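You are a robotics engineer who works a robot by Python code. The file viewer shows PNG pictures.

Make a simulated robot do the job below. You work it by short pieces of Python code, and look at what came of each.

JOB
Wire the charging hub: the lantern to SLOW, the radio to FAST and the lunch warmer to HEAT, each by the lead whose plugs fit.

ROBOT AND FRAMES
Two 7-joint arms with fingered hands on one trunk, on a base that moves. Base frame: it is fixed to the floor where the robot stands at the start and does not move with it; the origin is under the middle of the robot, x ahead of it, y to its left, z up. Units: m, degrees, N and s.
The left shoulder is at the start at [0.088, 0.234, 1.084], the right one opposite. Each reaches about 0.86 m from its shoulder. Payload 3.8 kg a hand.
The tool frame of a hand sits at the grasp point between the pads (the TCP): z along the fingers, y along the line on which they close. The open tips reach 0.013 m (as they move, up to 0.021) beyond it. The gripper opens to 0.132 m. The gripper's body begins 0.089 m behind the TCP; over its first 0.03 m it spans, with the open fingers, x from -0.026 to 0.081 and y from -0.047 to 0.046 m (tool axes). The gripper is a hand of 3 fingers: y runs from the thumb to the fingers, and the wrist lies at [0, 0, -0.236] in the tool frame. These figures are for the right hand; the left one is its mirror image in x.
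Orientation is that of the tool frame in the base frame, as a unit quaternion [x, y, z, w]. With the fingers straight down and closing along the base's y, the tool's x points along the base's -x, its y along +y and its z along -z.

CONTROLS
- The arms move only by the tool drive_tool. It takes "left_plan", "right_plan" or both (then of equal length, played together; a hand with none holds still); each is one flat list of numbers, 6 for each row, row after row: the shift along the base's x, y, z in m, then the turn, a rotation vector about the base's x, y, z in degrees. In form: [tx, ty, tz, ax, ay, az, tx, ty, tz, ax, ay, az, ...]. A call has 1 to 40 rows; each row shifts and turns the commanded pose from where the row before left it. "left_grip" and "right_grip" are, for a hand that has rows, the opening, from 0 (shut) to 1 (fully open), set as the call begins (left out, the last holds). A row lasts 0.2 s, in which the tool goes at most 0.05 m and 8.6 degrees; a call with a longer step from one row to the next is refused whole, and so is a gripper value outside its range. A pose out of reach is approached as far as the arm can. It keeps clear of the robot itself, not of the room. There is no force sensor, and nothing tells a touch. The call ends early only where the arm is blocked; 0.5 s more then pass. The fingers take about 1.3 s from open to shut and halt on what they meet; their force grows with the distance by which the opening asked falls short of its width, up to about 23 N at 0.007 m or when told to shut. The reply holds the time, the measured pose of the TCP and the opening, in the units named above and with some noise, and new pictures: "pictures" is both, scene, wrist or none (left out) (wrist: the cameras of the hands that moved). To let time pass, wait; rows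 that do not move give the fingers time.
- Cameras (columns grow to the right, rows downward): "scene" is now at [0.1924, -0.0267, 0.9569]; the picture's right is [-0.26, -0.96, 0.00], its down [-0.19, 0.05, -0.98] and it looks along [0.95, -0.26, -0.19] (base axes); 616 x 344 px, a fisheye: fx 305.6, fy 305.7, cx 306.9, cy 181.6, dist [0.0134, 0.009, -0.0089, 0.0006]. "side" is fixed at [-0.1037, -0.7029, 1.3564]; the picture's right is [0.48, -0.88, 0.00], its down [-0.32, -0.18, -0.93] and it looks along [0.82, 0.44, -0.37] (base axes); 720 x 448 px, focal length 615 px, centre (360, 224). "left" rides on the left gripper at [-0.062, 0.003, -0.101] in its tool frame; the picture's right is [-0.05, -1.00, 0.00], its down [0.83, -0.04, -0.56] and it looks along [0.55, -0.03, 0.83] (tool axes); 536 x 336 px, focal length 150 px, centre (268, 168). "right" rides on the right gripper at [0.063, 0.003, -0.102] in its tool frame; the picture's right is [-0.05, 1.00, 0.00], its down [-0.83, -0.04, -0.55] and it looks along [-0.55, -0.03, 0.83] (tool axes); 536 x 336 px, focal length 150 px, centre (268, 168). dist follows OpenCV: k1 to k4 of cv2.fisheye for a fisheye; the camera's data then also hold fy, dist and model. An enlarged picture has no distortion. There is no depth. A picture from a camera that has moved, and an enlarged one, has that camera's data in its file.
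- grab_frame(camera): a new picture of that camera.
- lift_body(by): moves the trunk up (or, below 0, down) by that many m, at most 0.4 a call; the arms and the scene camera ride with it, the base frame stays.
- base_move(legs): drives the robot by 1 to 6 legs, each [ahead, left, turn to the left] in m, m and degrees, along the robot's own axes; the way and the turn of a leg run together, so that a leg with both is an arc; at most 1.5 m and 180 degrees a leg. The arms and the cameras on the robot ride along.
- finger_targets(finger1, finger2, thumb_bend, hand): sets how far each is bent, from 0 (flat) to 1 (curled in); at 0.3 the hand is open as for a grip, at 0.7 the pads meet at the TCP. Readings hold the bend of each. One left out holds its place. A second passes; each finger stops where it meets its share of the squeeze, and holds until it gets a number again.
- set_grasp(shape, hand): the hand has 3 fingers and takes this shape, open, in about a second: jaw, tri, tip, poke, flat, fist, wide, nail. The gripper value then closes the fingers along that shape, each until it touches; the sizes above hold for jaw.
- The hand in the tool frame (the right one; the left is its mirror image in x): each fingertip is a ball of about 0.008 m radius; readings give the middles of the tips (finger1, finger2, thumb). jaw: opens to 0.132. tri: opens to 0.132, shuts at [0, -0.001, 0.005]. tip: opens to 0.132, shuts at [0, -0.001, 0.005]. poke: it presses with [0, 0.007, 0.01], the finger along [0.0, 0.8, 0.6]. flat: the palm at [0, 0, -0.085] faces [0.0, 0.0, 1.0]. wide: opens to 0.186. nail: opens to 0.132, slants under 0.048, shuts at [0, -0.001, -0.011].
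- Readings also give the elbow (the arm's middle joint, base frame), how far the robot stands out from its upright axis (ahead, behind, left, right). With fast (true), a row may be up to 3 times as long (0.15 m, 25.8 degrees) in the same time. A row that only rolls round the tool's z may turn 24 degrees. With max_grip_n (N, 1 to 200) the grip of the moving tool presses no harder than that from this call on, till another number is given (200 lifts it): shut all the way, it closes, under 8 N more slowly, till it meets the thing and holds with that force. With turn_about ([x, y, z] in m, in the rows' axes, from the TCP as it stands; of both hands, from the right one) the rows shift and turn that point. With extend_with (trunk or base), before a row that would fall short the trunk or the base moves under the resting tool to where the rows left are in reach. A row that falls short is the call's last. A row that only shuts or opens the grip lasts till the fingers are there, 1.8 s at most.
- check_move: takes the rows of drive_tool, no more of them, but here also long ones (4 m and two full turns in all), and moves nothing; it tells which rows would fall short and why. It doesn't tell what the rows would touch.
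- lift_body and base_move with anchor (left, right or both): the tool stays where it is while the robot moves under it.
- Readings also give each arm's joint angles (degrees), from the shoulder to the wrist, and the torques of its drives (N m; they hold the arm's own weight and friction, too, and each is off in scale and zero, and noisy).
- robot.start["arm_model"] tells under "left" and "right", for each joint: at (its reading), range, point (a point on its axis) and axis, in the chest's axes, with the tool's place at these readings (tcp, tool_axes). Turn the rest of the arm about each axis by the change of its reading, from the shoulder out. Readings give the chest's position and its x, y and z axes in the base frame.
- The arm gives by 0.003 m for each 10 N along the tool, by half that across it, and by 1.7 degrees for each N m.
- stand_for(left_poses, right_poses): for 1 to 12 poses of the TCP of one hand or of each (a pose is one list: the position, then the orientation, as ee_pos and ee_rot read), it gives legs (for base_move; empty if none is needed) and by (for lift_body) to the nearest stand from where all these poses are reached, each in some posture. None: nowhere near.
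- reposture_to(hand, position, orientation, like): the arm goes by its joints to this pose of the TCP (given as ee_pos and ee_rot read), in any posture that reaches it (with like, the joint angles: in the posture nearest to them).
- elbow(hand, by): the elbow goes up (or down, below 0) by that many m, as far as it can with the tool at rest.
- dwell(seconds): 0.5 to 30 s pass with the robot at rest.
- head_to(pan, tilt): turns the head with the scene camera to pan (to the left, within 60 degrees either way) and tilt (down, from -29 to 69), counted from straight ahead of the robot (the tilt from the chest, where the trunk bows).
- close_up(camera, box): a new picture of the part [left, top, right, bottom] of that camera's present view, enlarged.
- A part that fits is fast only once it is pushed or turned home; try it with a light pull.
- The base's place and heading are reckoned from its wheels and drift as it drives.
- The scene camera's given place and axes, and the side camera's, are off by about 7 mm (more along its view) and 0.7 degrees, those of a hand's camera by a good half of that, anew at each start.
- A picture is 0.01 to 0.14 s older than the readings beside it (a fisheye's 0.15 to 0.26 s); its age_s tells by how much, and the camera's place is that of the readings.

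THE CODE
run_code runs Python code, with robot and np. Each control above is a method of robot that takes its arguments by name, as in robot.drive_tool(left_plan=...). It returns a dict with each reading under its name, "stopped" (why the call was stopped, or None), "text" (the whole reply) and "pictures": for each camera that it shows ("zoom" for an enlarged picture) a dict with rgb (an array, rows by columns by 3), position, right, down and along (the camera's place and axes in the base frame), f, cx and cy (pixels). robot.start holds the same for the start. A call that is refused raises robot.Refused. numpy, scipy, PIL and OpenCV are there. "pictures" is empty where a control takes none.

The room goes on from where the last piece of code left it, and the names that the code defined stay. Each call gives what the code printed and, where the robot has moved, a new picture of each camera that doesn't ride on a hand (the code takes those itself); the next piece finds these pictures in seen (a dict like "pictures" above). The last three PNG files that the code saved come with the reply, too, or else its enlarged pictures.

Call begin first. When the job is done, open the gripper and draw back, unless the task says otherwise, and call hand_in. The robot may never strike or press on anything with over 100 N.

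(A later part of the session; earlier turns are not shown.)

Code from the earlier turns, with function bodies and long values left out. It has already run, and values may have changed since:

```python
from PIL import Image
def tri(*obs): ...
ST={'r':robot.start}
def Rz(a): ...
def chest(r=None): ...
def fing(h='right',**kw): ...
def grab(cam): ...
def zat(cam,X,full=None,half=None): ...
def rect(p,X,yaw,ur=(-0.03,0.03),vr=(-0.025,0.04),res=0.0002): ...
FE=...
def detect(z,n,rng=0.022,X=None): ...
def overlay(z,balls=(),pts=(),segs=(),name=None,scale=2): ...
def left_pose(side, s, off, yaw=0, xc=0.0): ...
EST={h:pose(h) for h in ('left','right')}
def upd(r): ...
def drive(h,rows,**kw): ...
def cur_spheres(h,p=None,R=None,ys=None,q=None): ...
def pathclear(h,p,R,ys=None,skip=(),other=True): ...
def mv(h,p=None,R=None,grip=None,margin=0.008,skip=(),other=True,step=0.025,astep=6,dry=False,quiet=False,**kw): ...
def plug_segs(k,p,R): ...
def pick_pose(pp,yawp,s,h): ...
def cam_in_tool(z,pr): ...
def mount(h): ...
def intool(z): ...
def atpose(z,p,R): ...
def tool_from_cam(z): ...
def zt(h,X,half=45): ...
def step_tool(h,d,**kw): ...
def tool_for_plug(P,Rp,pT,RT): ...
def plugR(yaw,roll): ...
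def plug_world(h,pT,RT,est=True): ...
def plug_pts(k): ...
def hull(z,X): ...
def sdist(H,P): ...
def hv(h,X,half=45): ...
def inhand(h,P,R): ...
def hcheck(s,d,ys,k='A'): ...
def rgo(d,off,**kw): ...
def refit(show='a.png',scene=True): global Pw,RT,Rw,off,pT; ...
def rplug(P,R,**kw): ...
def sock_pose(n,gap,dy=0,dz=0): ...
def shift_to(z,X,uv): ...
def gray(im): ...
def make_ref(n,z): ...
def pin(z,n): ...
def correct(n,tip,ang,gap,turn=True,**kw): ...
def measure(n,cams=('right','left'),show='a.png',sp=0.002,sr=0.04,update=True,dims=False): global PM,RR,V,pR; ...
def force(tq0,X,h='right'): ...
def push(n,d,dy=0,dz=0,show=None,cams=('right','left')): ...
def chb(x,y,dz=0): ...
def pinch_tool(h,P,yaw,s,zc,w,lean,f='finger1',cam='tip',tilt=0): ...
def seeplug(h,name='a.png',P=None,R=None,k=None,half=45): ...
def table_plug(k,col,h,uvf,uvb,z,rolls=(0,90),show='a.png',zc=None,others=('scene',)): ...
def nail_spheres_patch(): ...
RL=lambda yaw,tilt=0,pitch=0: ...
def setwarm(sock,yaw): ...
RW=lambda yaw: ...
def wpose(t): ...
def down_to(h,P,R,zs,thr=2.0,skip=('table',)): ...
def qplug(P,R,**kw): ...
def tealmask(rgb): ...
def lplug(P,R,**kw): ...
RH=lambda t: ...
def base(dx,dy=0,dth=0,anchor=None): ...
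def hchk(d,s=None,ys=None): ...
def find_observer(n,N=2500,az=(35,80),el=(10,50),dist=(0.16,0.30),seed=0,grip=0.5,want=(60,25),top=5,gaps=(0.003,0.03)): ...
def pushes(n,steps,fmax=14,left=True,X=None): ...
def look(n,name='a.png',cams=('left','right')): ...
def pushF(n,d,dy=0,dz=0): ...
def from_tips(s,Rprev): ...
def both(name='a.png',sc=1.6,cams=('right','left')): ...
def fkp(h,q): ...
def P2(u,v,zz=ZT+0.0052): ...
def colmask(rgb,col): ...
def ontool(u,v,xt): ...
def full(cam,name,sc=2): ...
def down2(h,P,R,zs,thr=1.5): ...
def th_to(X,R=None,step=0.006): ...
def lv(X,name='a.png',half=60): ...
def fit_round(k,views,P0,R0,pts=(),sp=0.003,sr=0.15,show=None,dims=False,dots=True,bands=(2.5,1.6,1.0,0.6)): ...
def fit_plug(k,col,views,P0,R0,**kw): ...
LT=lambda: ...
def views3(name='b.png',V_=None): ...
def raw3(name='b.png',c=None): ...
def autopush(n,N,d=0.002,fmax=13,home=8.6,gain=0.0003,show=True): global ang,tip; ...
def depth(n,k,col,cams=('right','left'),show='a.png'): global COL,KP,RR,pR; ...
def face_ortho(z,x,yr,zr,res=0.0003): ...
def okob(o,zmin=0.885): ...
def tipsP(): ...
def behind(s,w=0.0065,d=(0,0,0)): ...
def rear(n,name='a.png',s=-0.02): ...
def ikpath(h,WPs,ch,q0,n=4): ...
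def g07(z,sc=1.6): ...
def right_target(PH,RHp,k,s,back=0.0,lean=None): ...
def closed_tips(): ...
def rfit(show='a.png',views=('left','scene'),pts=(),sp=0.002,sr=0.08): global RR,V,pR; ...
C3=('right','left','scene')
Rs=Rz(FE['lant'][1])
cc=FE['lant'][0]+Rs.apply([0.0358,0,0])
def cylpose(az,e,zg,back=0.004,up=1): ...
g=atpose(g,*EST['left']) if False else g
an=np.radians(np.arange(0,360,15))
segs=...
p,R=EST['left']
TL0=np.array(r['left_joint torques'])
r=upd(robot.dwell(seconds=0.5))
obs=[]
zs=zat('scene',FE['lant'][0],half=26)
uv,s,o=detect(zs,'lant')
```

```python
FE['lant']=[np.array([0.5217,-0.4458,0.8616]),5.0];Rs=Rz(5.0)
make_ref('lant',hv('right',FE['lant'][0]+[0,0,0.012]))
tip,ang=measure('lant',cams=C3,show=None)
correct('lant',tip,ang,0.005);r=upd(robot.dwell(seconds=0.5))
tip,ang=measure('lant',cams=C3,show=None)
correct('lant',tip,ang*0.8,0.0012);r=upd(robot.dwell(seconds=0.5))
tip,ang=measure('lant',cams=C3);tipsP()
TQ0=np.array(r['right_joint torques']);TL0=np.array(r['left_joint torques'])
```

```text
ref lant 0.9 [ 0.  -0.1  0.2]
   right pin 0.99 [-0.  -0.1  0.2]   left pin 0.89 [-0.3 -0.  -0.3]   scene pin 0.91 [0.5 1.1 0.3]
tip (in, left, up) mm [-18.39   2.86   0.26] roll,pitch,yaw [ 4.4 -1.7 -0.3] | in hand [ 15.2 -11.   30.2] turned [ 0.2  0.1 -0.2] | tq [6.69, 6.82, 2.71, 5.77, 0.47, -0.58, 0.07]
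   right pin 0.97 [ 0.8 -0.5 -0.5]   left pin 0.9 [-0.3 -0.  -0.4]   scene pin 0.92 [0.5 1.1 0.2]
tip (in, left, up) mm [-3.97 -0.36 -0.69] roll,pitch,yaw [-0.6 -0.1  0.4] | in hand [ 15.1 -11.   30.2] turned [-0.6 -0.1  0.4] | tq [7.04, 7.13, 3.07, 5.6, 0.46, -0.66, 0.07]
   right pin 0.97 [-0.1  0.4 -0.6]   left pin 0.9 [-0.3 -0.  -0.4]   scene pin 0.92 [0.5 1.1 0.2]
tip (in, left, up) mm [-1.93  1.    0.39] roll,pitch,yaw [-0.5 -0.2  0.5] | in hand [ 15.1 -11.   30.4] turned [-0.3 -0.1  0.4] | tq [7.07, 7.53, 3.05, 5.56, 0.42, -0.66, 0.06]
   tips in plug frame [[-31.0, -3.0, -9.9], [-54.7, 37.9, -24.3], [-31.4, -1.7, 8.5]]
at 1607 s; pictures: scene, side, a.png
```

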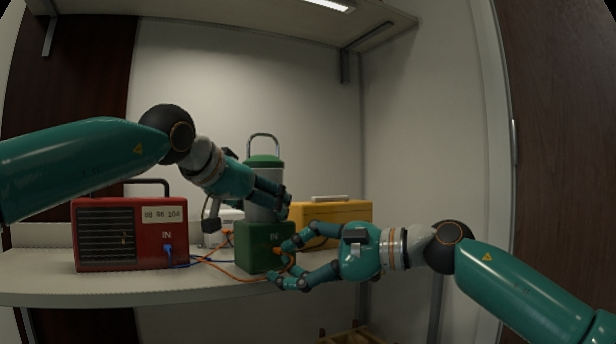

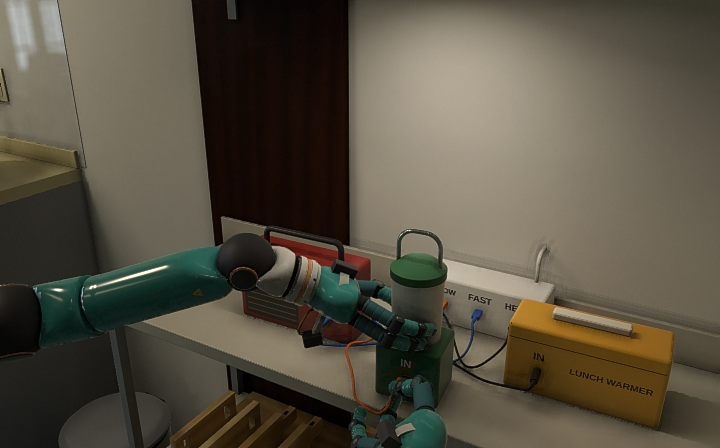

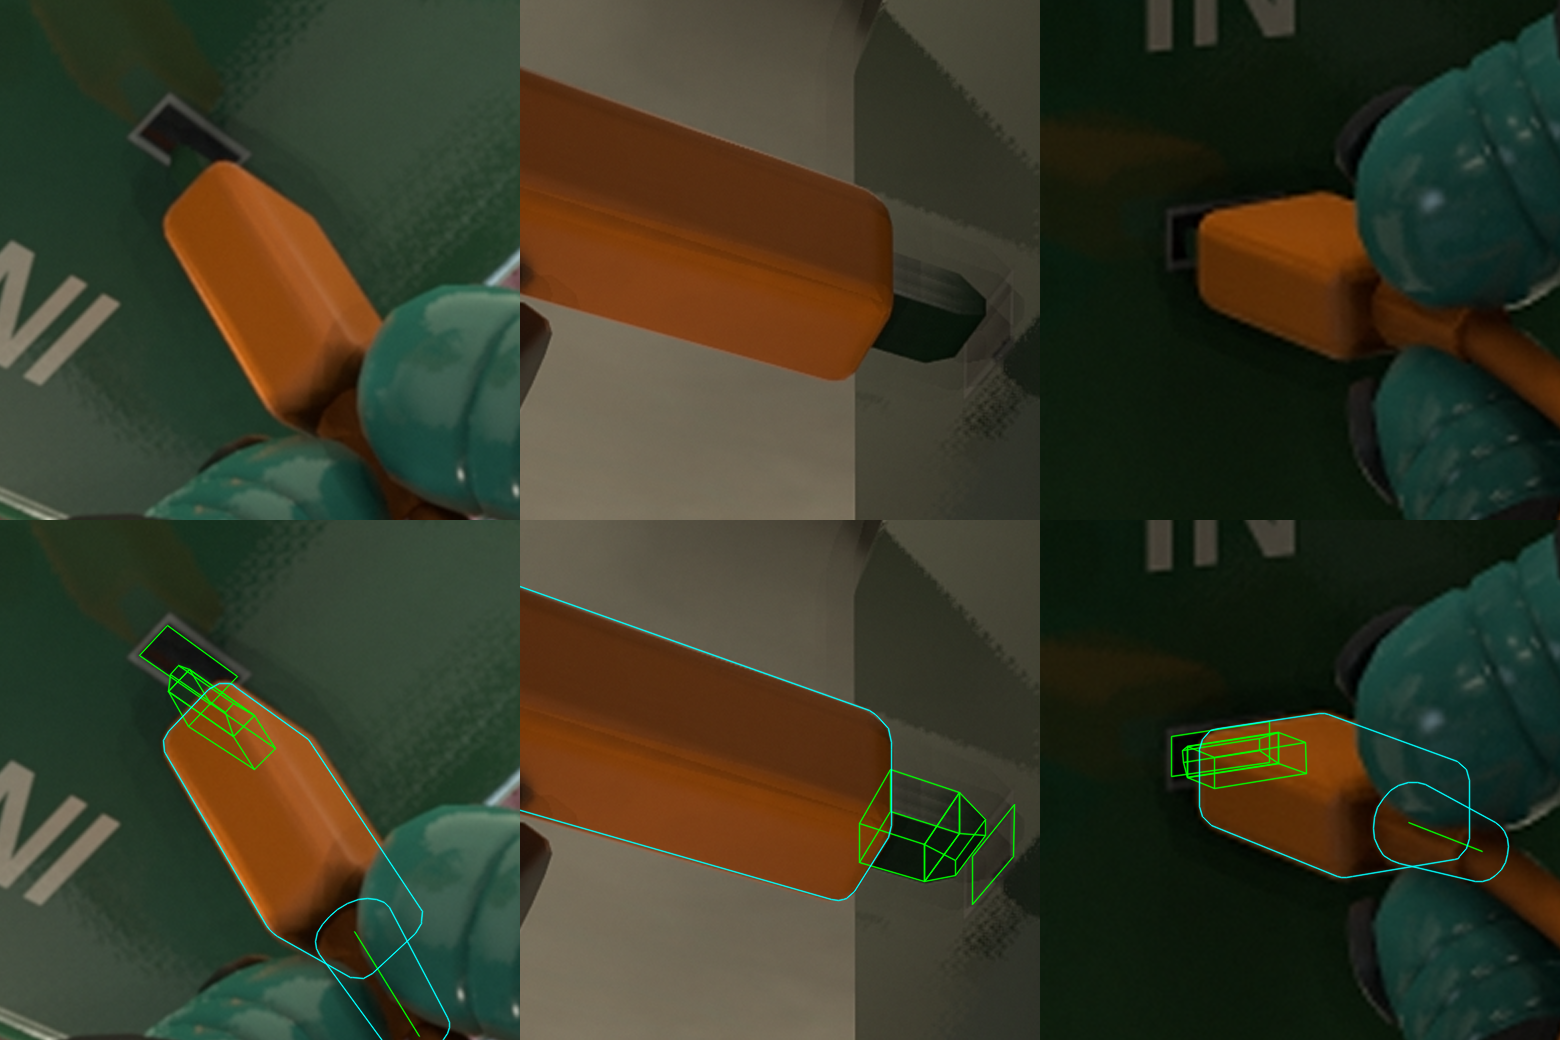

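```python
tip,ang=push('lant',0.001,-0.0008,-0.0003,cams=C3)
for i in range(2):
    if abs(tip[1])<0.0004 and abs(tip[2])<0.0003 or tip[0]>0: break
    tip,ang=push('lant',0.0002,-0.7*tip[1],-0.7*tip[2],cams=C3)
if abs(tip[1])<0.0005 and abs(tip[2])<0.0004:
    for i in range(3):
        tip,ang=push('lant',0.0016,float(np.clip(ang[2]*0.0003,-0.0005,0.0005)),float(np.clip(-ang[1]*0.0003,-0.0005,0.0005)),show='a.png',cams=C3)
        F=Rs.inv().apply(force(TQ0,FE['lant'][0]));print('   left F',force(TL0,EST['left'][0],'left').round(1))
        if F[0]>6.5 or max(abs(ang[1:]))>3.5: break
```

```text
right pin 0.96 [-0.5  0.6 -0.4]   left pin 0.9 [-0.3 -0.  -0.4]   scene pin 0.92 [0.5 1.2 0.2]
tip (in, left, up) mm [-1.17  0.55  0.03] roll,pitch,yaw [-0.3  0.1  0.8] | in hand [ 15.3 -10.8  30.2] turned [0.2 0.2 0.3] | tq [7.69, 7.59, 3.14, 5.63, 0.41, -0.74, 0.09]
   force by hand (in,left,up) N [0.7 0.1 0.2] tips [[13.3, 6.9, 3.1], [0.0, -5.9, 2.0]]
   right pin 0.96 [-0.2  0.3 -0.1]   left pin 0.9 [-0.3 -0.  -0.4]   scene pin 0.93 [0.5 1.1 0.3]
tip (in, left, up) mm [-1.01  0.4   0.07] roll,pitch,yaw [0.1 0.1 1.8] | in hand [ 14.8 -10.3  30.2] turned [0.4 0.1 1. ] | tq [7.83, 6.97, 3.16, 5.63, 0.43, -0.75, 0.06]
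   force by hand (in,left,up) N [0.9 0.2 0.3] tips [[13.3, 6.9, 3.1], [0.0, -5.9, 2.0]]
   right pin 0.96 [-0.5  0.5 -0. ]   left pin 0.9 [-0.3 -0.  -0.4]   scene pin 0.92 [0.5 1.2 0.2]
tip (in, left, up) mm [-1.02  0.41  0.04] roll,pitch,yaw [0.3 0.1 1.9] | in hand [ 14.9 -10.3  30.3] turned [0.2 0.1 0.1] | tq [7.74, 7.44, 3.16, 5.59, 0.44, -0.75, 0.07]
   force by hand (in,left,up) N [0.7 0.2 0.3] tips [[13.3, 6.9, 3.1], [0.0, -5.9, 2.0]]
   right pin 0.96 [-0.4  0.4  0. ]   left pin 0.9 [-0.3 -0.  -0.4]   scene pin 0.93 [0.5 1.1 0.2]
tip (in, left, up) mm [-0.2   0.4   0.11] roll,pitch,yaw [ 0.3 -0.2  1.8] | in hand [ 15.1 -10.3  29.6] turned [ 0.  -0.2 -0.2] | tq [7.98, 7.39, 3.17, 5.54, 0.38, -0.86, 0.06]
   force by hand (in,left,up) N [1.9 0.3 0.3] tips [[13.3, 6.9, 3.1], [0.0, -5.9, 2.0]]
   left F [-1.4  1.7  0.8]
   right pin 0.95 [-0.5  0.6 -0.2]   left pin 0.9 [-0.3 -0.  -0.4]   scene pin 0.93 [0.5 1.2 0.2]
tip (in, left, up) mm [0.41 0.49 0.15] roll,pitch,yaw [ 0.  -0.4  1.7] | in hand [ 15.2 -10.3  29.2] turned [-0.3 -0.2 -0.1] | tq [8.28, 7.35, 3.16, 5.41, 0.33, -0.93, 0.06]
   force by hand (in,left,up) N [3.  0.4 0.2] tips [[13.3, 6.9, 3.1], [0.0, -5.9, 2.0]]
   left F [-2.1  2.2  1.4]
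   right pin 0.97 [-0.2  0.2 -0.1]   left pin 0.89 [-0.3 -0.  -0.3]   scene pin 0.93 [0.5 1.1 0.2]
tip (in, left, up) mm [1.19 0.54 0.13] roll,pitch,yaw [ 0.3 -0.8  1.2] | in hand [15.1 -9.9 28.5] turned [ 0.2 -0.5 -0.4] | tq [8.91, 7.54, 3.29, 5.1, 0.24, -1.17, 0.05]
   force by hand (in,left,up) N [5.3 0.4 0.3] tips [[12.3, 6.8, 4.0], [0.0, -5.9, 2.0]]
   left F [-2.1  1.9  1.4]
at 1616 s; pictures: scene, side, a.png
```

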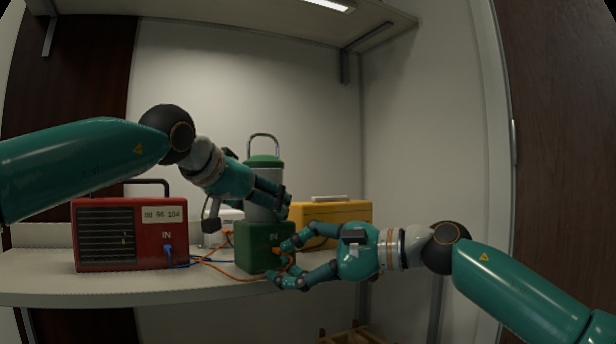

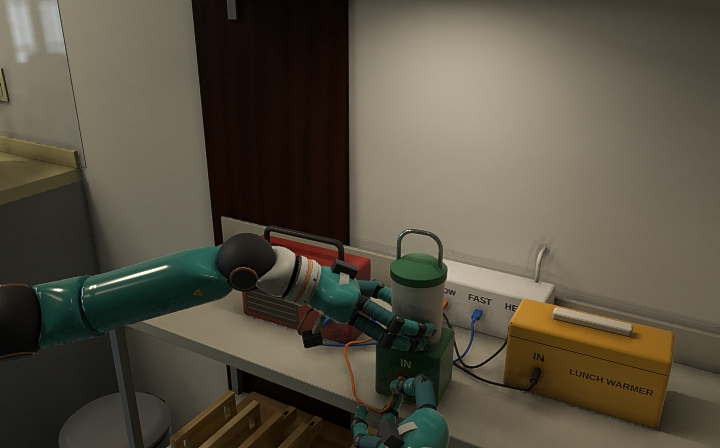

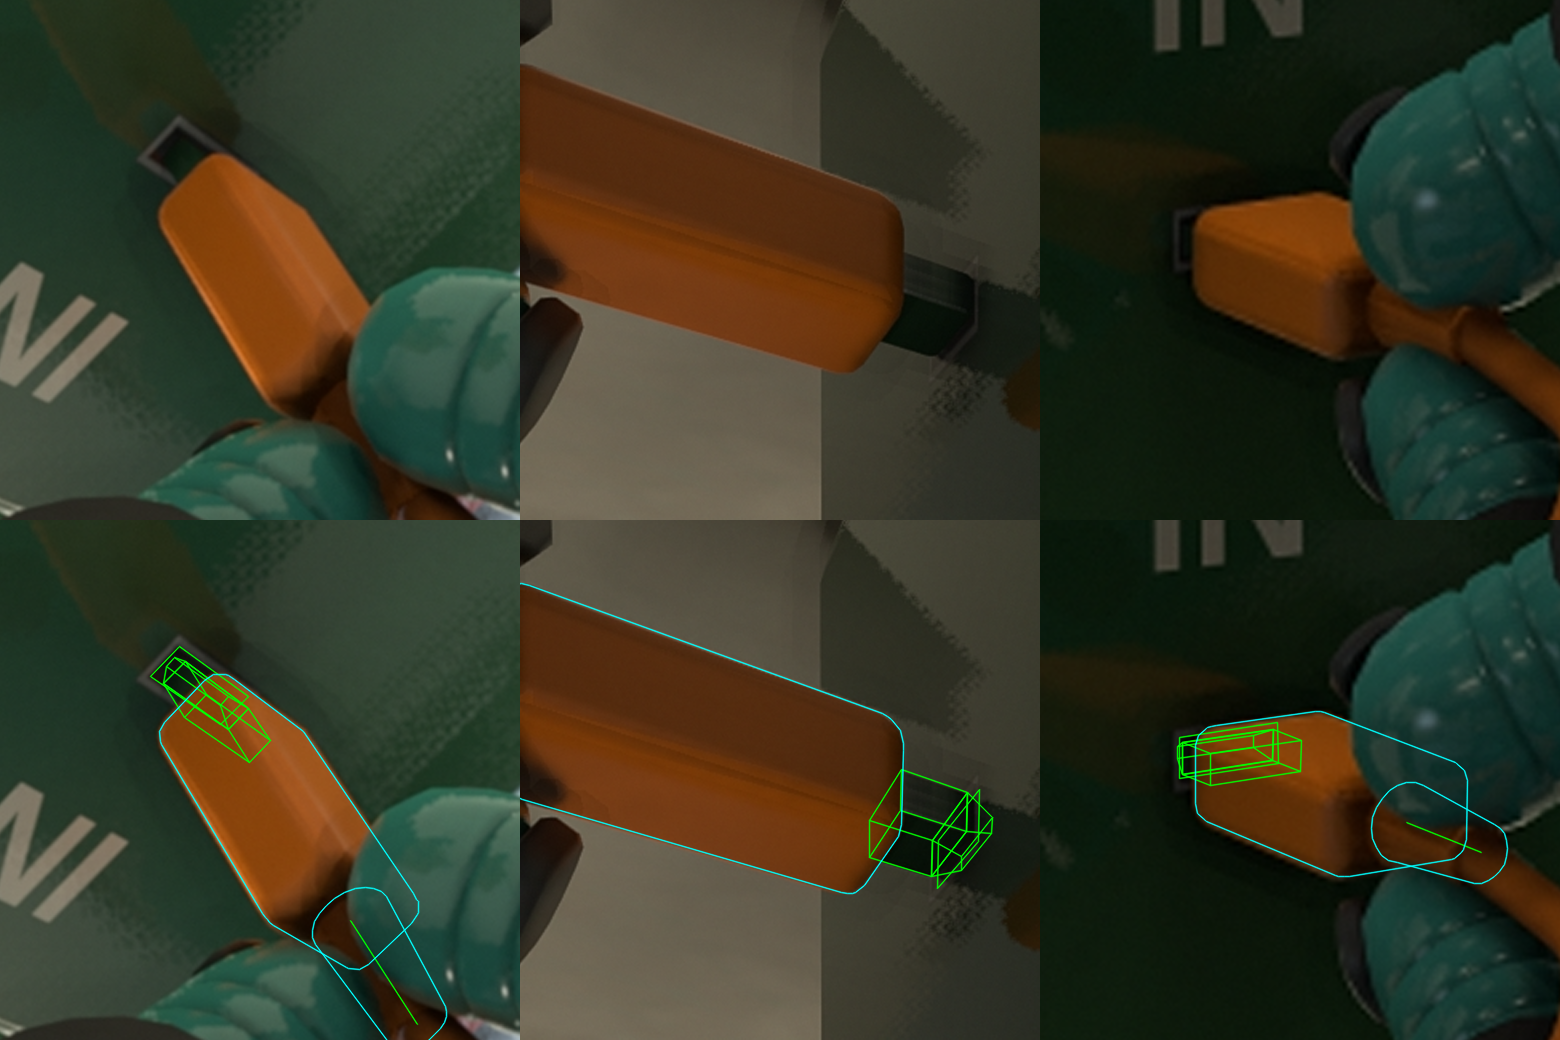

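```python
for i in range(5):
    tip,ang=push('lant',0.002,float(np.clip(ang[2]*0.0003,-0.0006,0.0006)),float(np.clip(-ang[1]*0.0003,-0.0006,0.0006)),show='a.png',cams=C3)
    F=Rs.inv().apply(force(TQ0,FE['lant'][0]));print('   left F',force(TL0,EST['left'][0],'left').round(1));tipsP()
    if F[0]>13.5 or max(abs(ang[1:]))>4 or tip[0]>0.0058: break
```

```text
right pin 0.96 [-0.6  0.8 -0.5]   left pin 0.89 [-0.4 -0.  -0.4]   scene pin 0.92 [0.5 1.2 0.2]
tip (in, left, up) mm [1.75 0.58 0.12] roll,pitch,yaw [ 0.3 -1.7 -0.3] | in hand [ 15.3 -10.1  27.7] turned [-0.1 -0.8 -1.5] | tq [9.63, 7.08, 3.36, 4.95, 0.15, -1.37, 0.04]
   force by hand (in,left,up) N [7.6 0.7 0.3] tips [[12.4, 8.0, 4.8], [0.0, -4.7, 0.7]]
   left F [-2.   1.3  1.2]
   tips in plug frame [[-27.9, -0.4, -9.0], [-53.2, 37.8, -22.9], [-30.1, -1.0, 9.1]]
   right pin 0.95 [-0.7  1.  -0.8]   left pin 0.89 [-0.4 -0.  -0.4]   scene pin 0.93 [0.5 1.2 0.2]
tip (in, left, up) mm [1.97 0.4  0.13] roll,pitch,yaw [ 0.8 -2.  -0.8] | in hand [15.3 -9.7 26.3] turned [ 0.5 -0.4 -0.5] | tq [9.92, 7.68, 3.37, 4.84, 0.12, -1.44, 0.04]
   force by hand (in,left,up) N [8.4 0.7 0.3] tips [[12.4, 8.0, 4.8], [0.0, -4.7, 0.7]]
   left F [-3.   2.4  1.8]
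   tips in plug frame [[-26.6, -0.2, -8.6], [-52.3, 37.6, -22.8], [-28.7, -0.7, 9.5]]
   right pin 0.93 [-0.8  0.8 -0.2]   left pin 0.89 [-0.4 -0.1 -0.4]   scene pin 0.94 [0.4 1.  0.2]
tip (in, left, up) mm [2.63 0.19 0.16] roll,pitch,yaw [ 0.8 -1.1 -0.5] | in hand [15.4 -8.5 26. ] turned [-0.   0.9  0.2] | tq [10.73, 7.72, 3.49, 4.79, 0.08, -1.72, 0.03]
   force by hand (in,left,up) N [10.7  1.   0.7] tips [[11.9, 8.8, 4.6], [0.1, -3.8, 1.1]]
   left F [-3.   1.4  1.2]
   tips in plug frame [[-26.4, 0.2, -8.4], [-51.2, 37.5, -22.7], [-28.1, -0.3, 9.2]]
   right pin 0.95 [-1.2  1.5 -1. ]   left pin 0.89 [-0.4 -0.1 -0.4]   scene pin 0.93 [0.4 0.9 0.1]
tip (in, left, up) mm [3.32 0.16 0.15] roll,pitch,yaw [ 1.5 -2.  -1.2] | in hand [15.1 -8.5 25.5] turned [ 0.7 -1.  -0.6] | tq [10.99, 7.53, 3.67, 4.72, 0.04, -1.82, 0.02]
   force by hand (in,left,up) N [11.2  0.8  0.8] tips [[11.9, 8.8, 4.6], [0.1, -3.8, 1.1]]
   left F [-2.9  1.3  0.9]
   tips in plug frame [[-26.1, -0.2, -8.2], [-51.5, 36.6, -22.5], [-27.5, -0.5, 9.4]]
   right pin 0.95 [-0.9  1.3 -1.1]   left pin 0.89 [-0.4 -0.1 -0.4]   scene pin 0.94 [0.4 0.8 0. ]
tip (in, left, up) mm [ 6.11 -0.1   0.11] roll,pitch,yaw [ 1.8 -1.3 -1. ] | in hand [15.4 -8.4 26.2] turned [0.3 0.7 0.2] | tq [10.7, 7.63, 3.64, 5.06, 0.17, -1.6, 0.02]
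   force by hand (in,left,up) N [8.7 0.7 1. ] tips [[11.9, 8.8, 4.6], [0.1, -3.8, 1.1]]
   left F [-3.4  1.7  0.8]
   tips in plug frame [[-26.6, -0.4, -8.1], [-51.7, 36.5, -22.9], [-28.2, -0.6, 9.4]]
at 1622 s; pictures: scene, side, a.png
```

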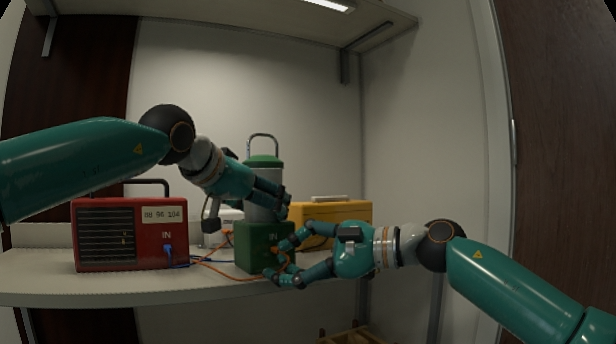

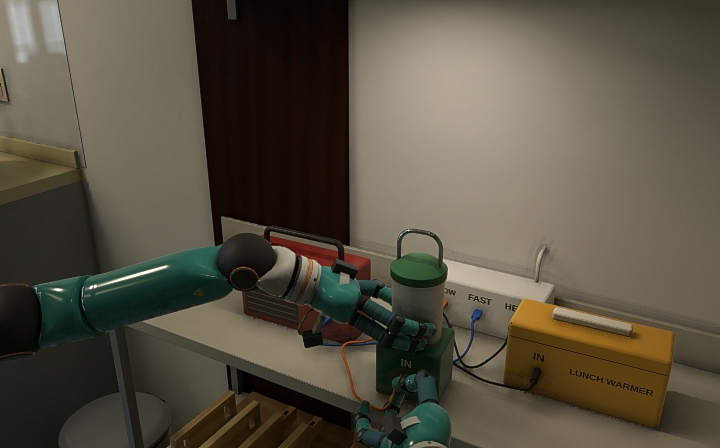

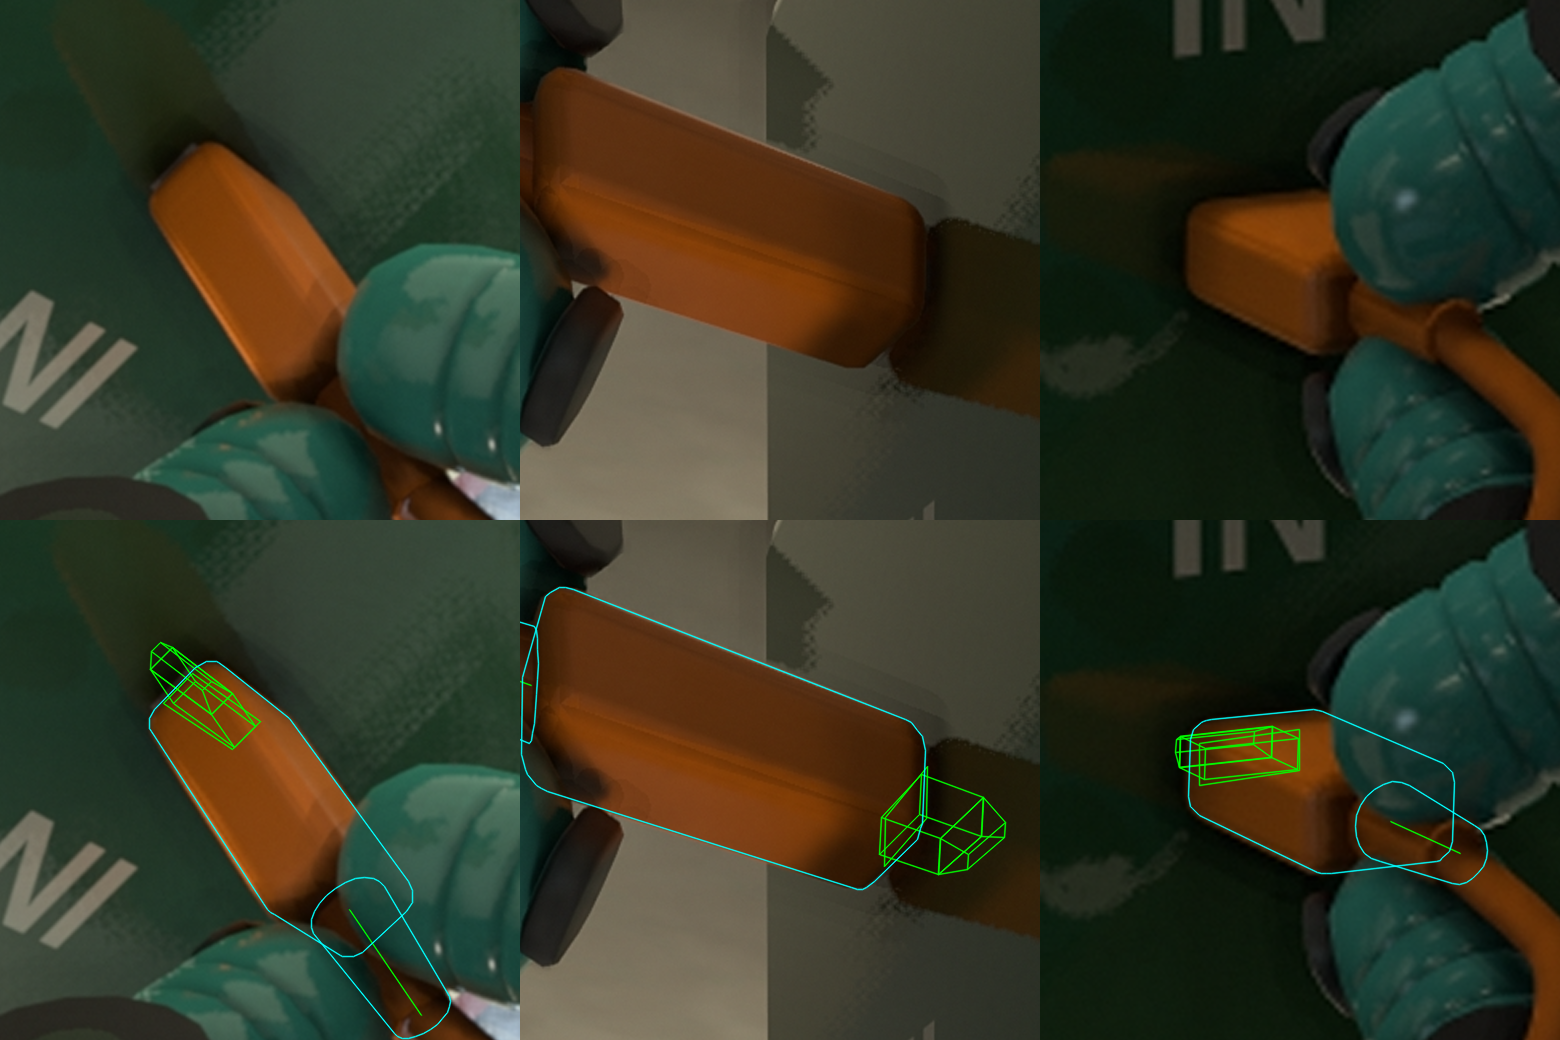

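```python
for i in range(2):
    tip,ang=push('lant',0.0015,-0.0002,0.0002,cams=C3);F=Rs.inv().apply(force(TQ0,FE['lant'][0]))
    if F[0]>12: break
for d in (-0.004,-0.003,-0.002,-0.0015,-0.0015,-0.001,-0.001):
    F=pushF('lant',d)
    if F[0]<-2.8: break
tip,ang=measure('lant',cams=C3);tipsP()
```

```text
right pin 0.94 [-1.4  1.6 -0.8]   left pin 0.89 [-0.5 -0.1 -0.4]   scene pin 0.94 [0.3 0.8 0.1]
tip (in, left, up) mm [6.3  0.01 0.17] roll,pitch,yaw [ 1.9 -1.1 -0.6] | in hand [15.6 -8.2 25.7] turned [0.  0.2 0.3] | tq [11.22, 7.76, 3.49, 4.89, 0.09, -1.77, 0.02]
   force by hand (in,left,up) N [11.2  1.2  0.9] tips [[11.9, 8.8, 4.6], [-0.1, -4.1, 1.8]]
   right pin 0.91 [-1.6  1.7 -0.6]   left pin 0.88 [-0.5 -0.1 -0.5]   scene pin 0.95 [ 0.2  0.5 -0. ]
tip (in, left, up) mm [6.36 0.06 0.19] roll,pitch,yaw [ 2.1 -1.1 -0.1] | in hand [15.3 -7.7 25.3] turned [ 0.2 -0.   0.5] | tq [11.64, 7.7, 3.47, 4.77, 0.05, -1.88, 0.02]
   force by hand (in,left,up) N [12.6  1.5  0.9] tips [[11.9, 8.8, 4.6], [0.3, -3.4, 0.3]]
d -0.004 F [5.6 1.4 1.3] left [-4.5  2.1  0.6] tips [[11.9, 8.8, 4.6], [-0.6, -3.6, 0.5]]
d -0.003 F [-0.5  1.7  1.9] left [-2.9  0.8  0.1] tips [[11.4, 7.7, 4.8], [-0.3, -4.9, 1.1]]
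d -0.002 F [-2.5  1.5  1.6] left [-2.3  0.8 -0.1] tips [[11.4, 7.7, 4.8], [-0.2, -4.4, 2.1]]
d -0.0015 F [-3.9  1.3  1.5] left [-2.1  1.6  0.8] tips [[11.4, 7.7, 4.8], [-0.2, -4.4, 2.1]]
   right pin 0.96 [ 0.2  0.3 -1.1]   left pin 0.88 [-0.4 -0.  -0.5]   scene pin 0.91 [ 0.3  0.7 -0. ]
tip (in, left, up) mm [ 6.18 -0.1  -0.24] roll,pitch,yaw [ 2.7  2.7 -0.9] | in hand [16.5 -9.3 30.4] turned [ 0.6  3.8 -0.8] | tq [7.71, 6.92, 2.73, 7.04, 0.92, -0.35, 0.06]
   tips in plug frame [[-29.9, -1.6, -8.6], [-54.2, 35.2, -26.8], [-32.1, -1.0, 8.3]]
at 1629 s; pictures: scene, side, a.png
```

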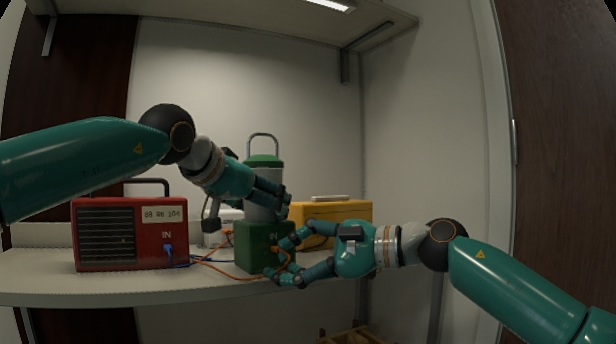

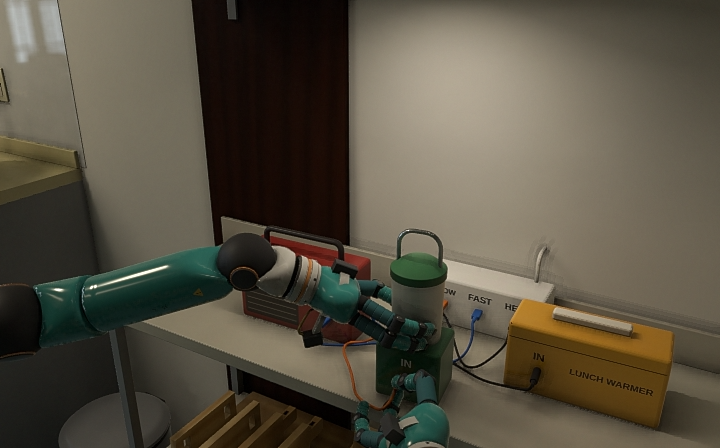

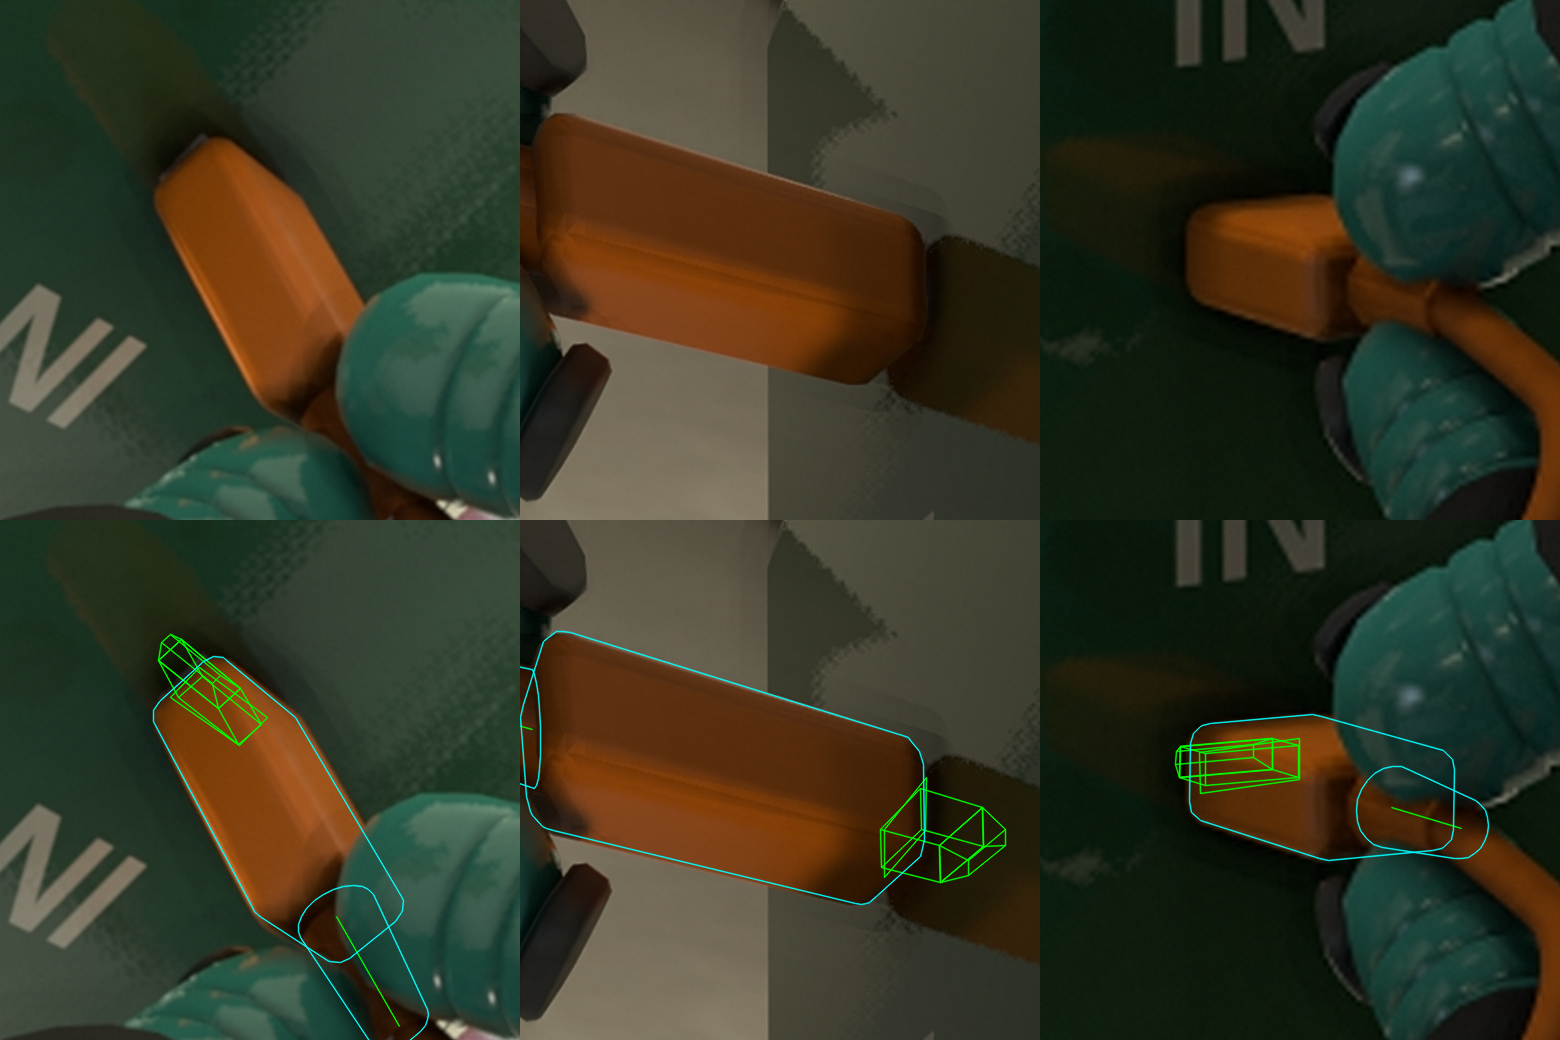

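```python
pushF('lant',0.003,-0.0005,-0.001);pushF('lant',0.0015,-0.0003,-0.0005)
tip,ang=measure('lant',cams=C3,show=None)
fing(finger1=0.63,thumb_bend=0.63)
r=upd(robot.dwell(seconds=0.5))
depth('lant','C','orange',cams=C3,show=None)
c=FE['lant'][0]+[-0.045,0,-0.005]
Image.fromarray(g07(zat('scene',c,half=45),1.3)).save('b.png')
Image.fromarray(g07(zat('side',c+[0,0.02,0],half=70),1.3)).save('c.png')
both('a.png',1.7)
```

```text
d 0.003 F [2.8 0.1 0.8] left [-3.5  2.1  1.1] tips [[11.4, 7.7, 4.8], [-0.4, -5.0, 0.3]]
d 0.0015 F [5.3 0.5 0.5] left [-3.1  1.2  0.9] tips [[11.4, 7.7, 4.8], [-0.4, -5.0, 0.3]]
   right pin 0.95 [-0.9  1.  -0.4]   left pin 0.88 [-0.4 -0.  -0.5]   scene pin 0.94 [0.3 0.7 0.1]
tip (in, left, up) mm [ 6.76 -0.45 -0.15] roll,pitch,yaw [ 1.6  1.  -0.2] | in hand [15.7 -8.5 27.8] turned [-1.  -1.8  0.7] | tq [9.34, 7.44, 3.37, 5.23, 0.27, -1.2, 0.04]
right bend [0.63, 0.45, 0.63] tips [[11.5, 19.5, 5.3], [-12.1, 49.2, 4.8], [0.3, -20.0, 4.4]]
   right pin 0.81 [-0.3  0.5 -0.6]   left pin 0.88 [-0.4 -0.  -0.4]   scene pin 0.83 [0.3 0.7 0. ]
tip (in, left, up) mm [ 6.1  -0.4  -0.17] roll,pitch,yaw [ 3.5  2.2 -0.4] | in hand [14.6 -7.9 27.1] turned [ 3.5  2.2 -0.4] | tq [8.04, 7.39, 3.05, 5.59, 0.46, -0.66, 0.07]
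at 1634 s; pictures: scene, side, b.png, c.png, a.png
```

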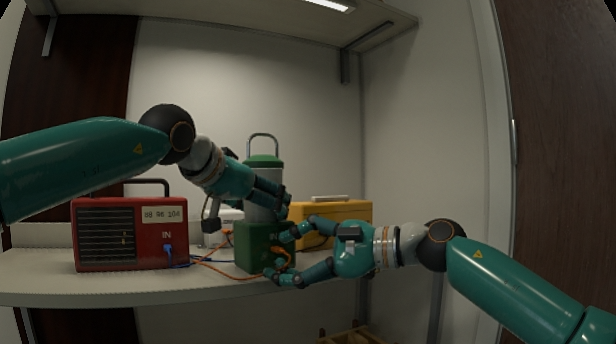

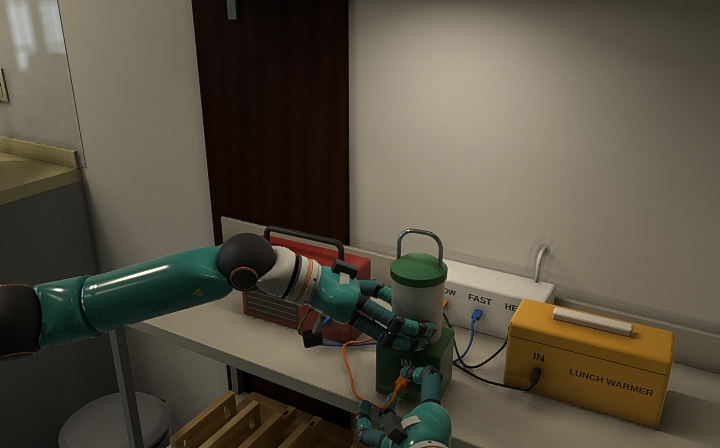

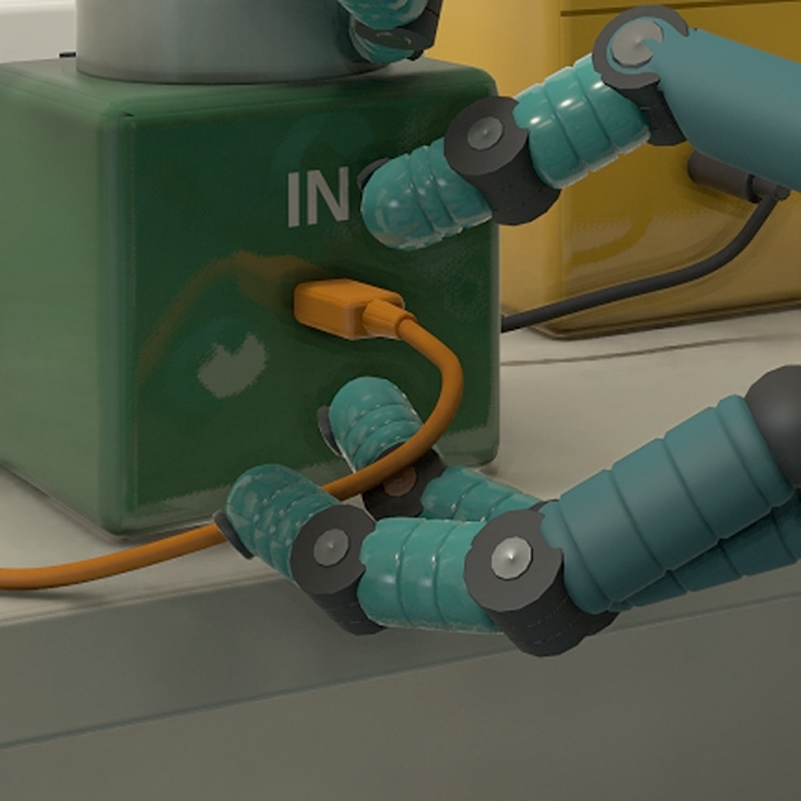

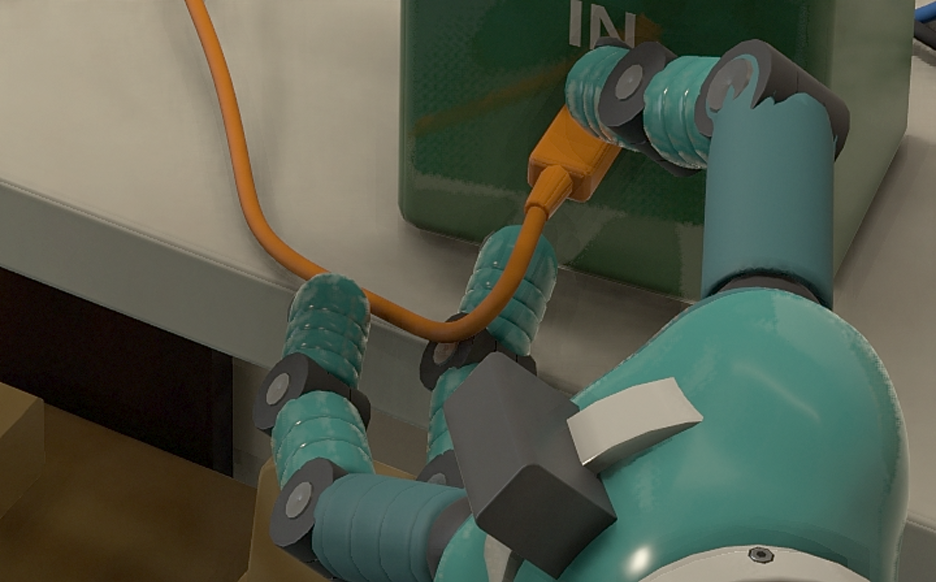

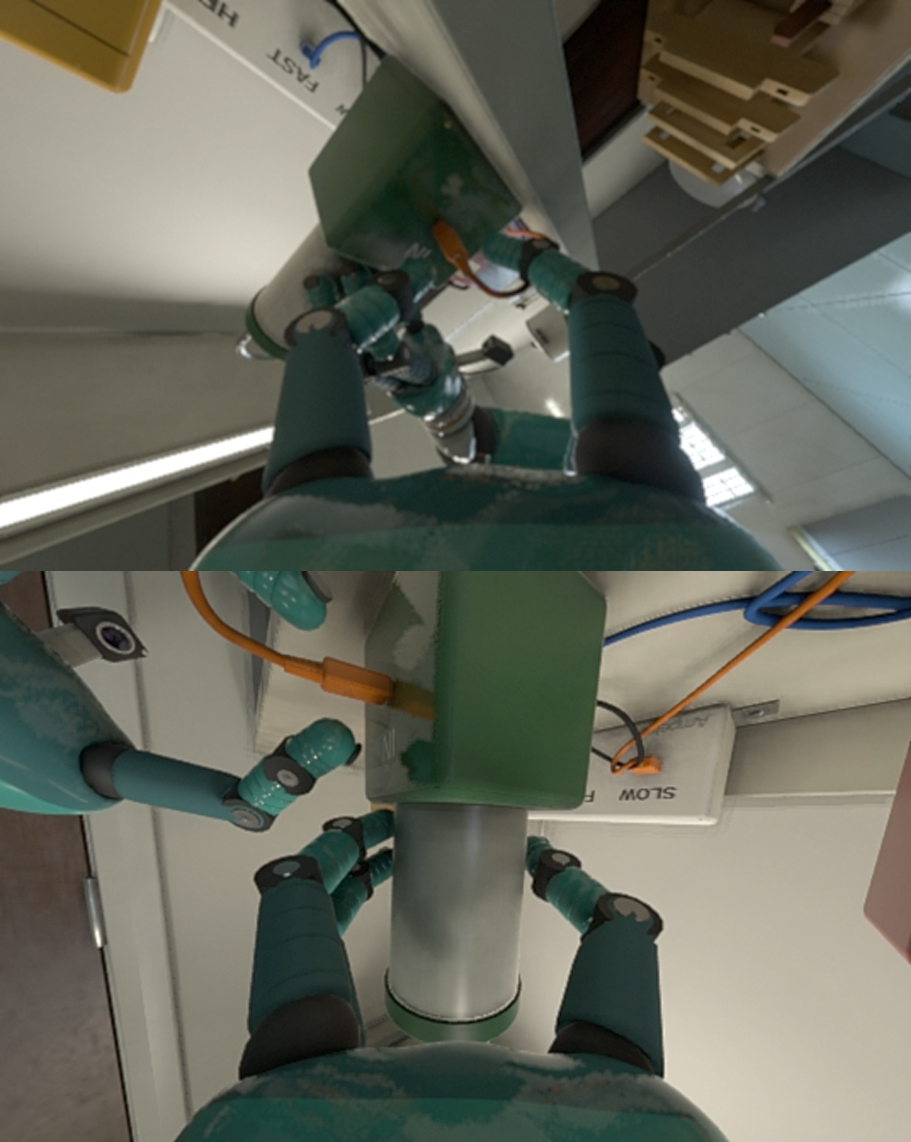

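```python
fing(finger2=0.40,thumb_bend=0.58)
p,R=EST['right'];print((p+R.apply(np.array(ST['r']['right_fingertips']))).round(3))
mv('right',p+[-0.012,-0.018,-0.012],R,step=0.006,margin=0.002,other=False)
mv('right',p+[-0.05,-0.045,-0.016],R,step=0.012,margin=0.002,other=False)
r=upd(robot.dwell(seconds=0.5))
c=FE['lant'][0]+[-0.045,0,-0.005]
Image.fromarray(g07(zat('scene',c,half=50),1.3)).save('b.png')
Image.fromarray(g07(zat('side',c+[0,0.02,0],half=80),1.3)).save('c.png')
depth('lant','C','orange',cams=C3,show='a.png')
```

```text
right bend [0.63, 0.4, 0.57] tips [[11.5, 19.5, 5.3], [-12.0, 57.0, 5.2], [0.2, -30.0, 4.1]]
[[ 0.491 -0.444  0.846]
 [ 0.465 -0.41   0.833]
 [ 0.507 -0.462  0.89 ]]
right [ 0.4786 -0.4683  0.8562] err [ 0.  -0.9 -0.1] [ 0. -0.  0.] open 0.0363 q [26, 32, 16, 108, -94, 42, -8] {'table': (14, 'f1', 1.0), 'lbase': (6, 'th', 0.0), 'ltop': (7, 'th', 0.0)}
right [ 0.4421 -0.4931  0.8524] err [1.5 1.3 0.1] [ 0. -0.  0.] open 0.0363 q [20, 32, 20, 111, -88, 44, -12] {'table': (14, 'f1', 0.0), 'lbase': (19, 'th', 0.0), 'ltop': (20, 'th', 0.0)}
   right pin 0.97 [-0.   0.5 -1. ]   left pin 0.9 [-0.4 -0.  -0.5]   scene pin 0.95 [0.4 0.8 0.1]
tip (in, left, up) mm [ 6.14 -0.39 -0.2 ] roll,pitch,yaw [ 3.5  1.8 -0.1] | in hand [ -4.8 -19.6  91.7] turned [ 3.5  1.8 -0.1] | tq [5.81, 7.47, 3.17, 5.48, 0.51, -0.53, 0.07]
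at 1638 s; pictures: scene, side, b.png, c.png, a.png
```

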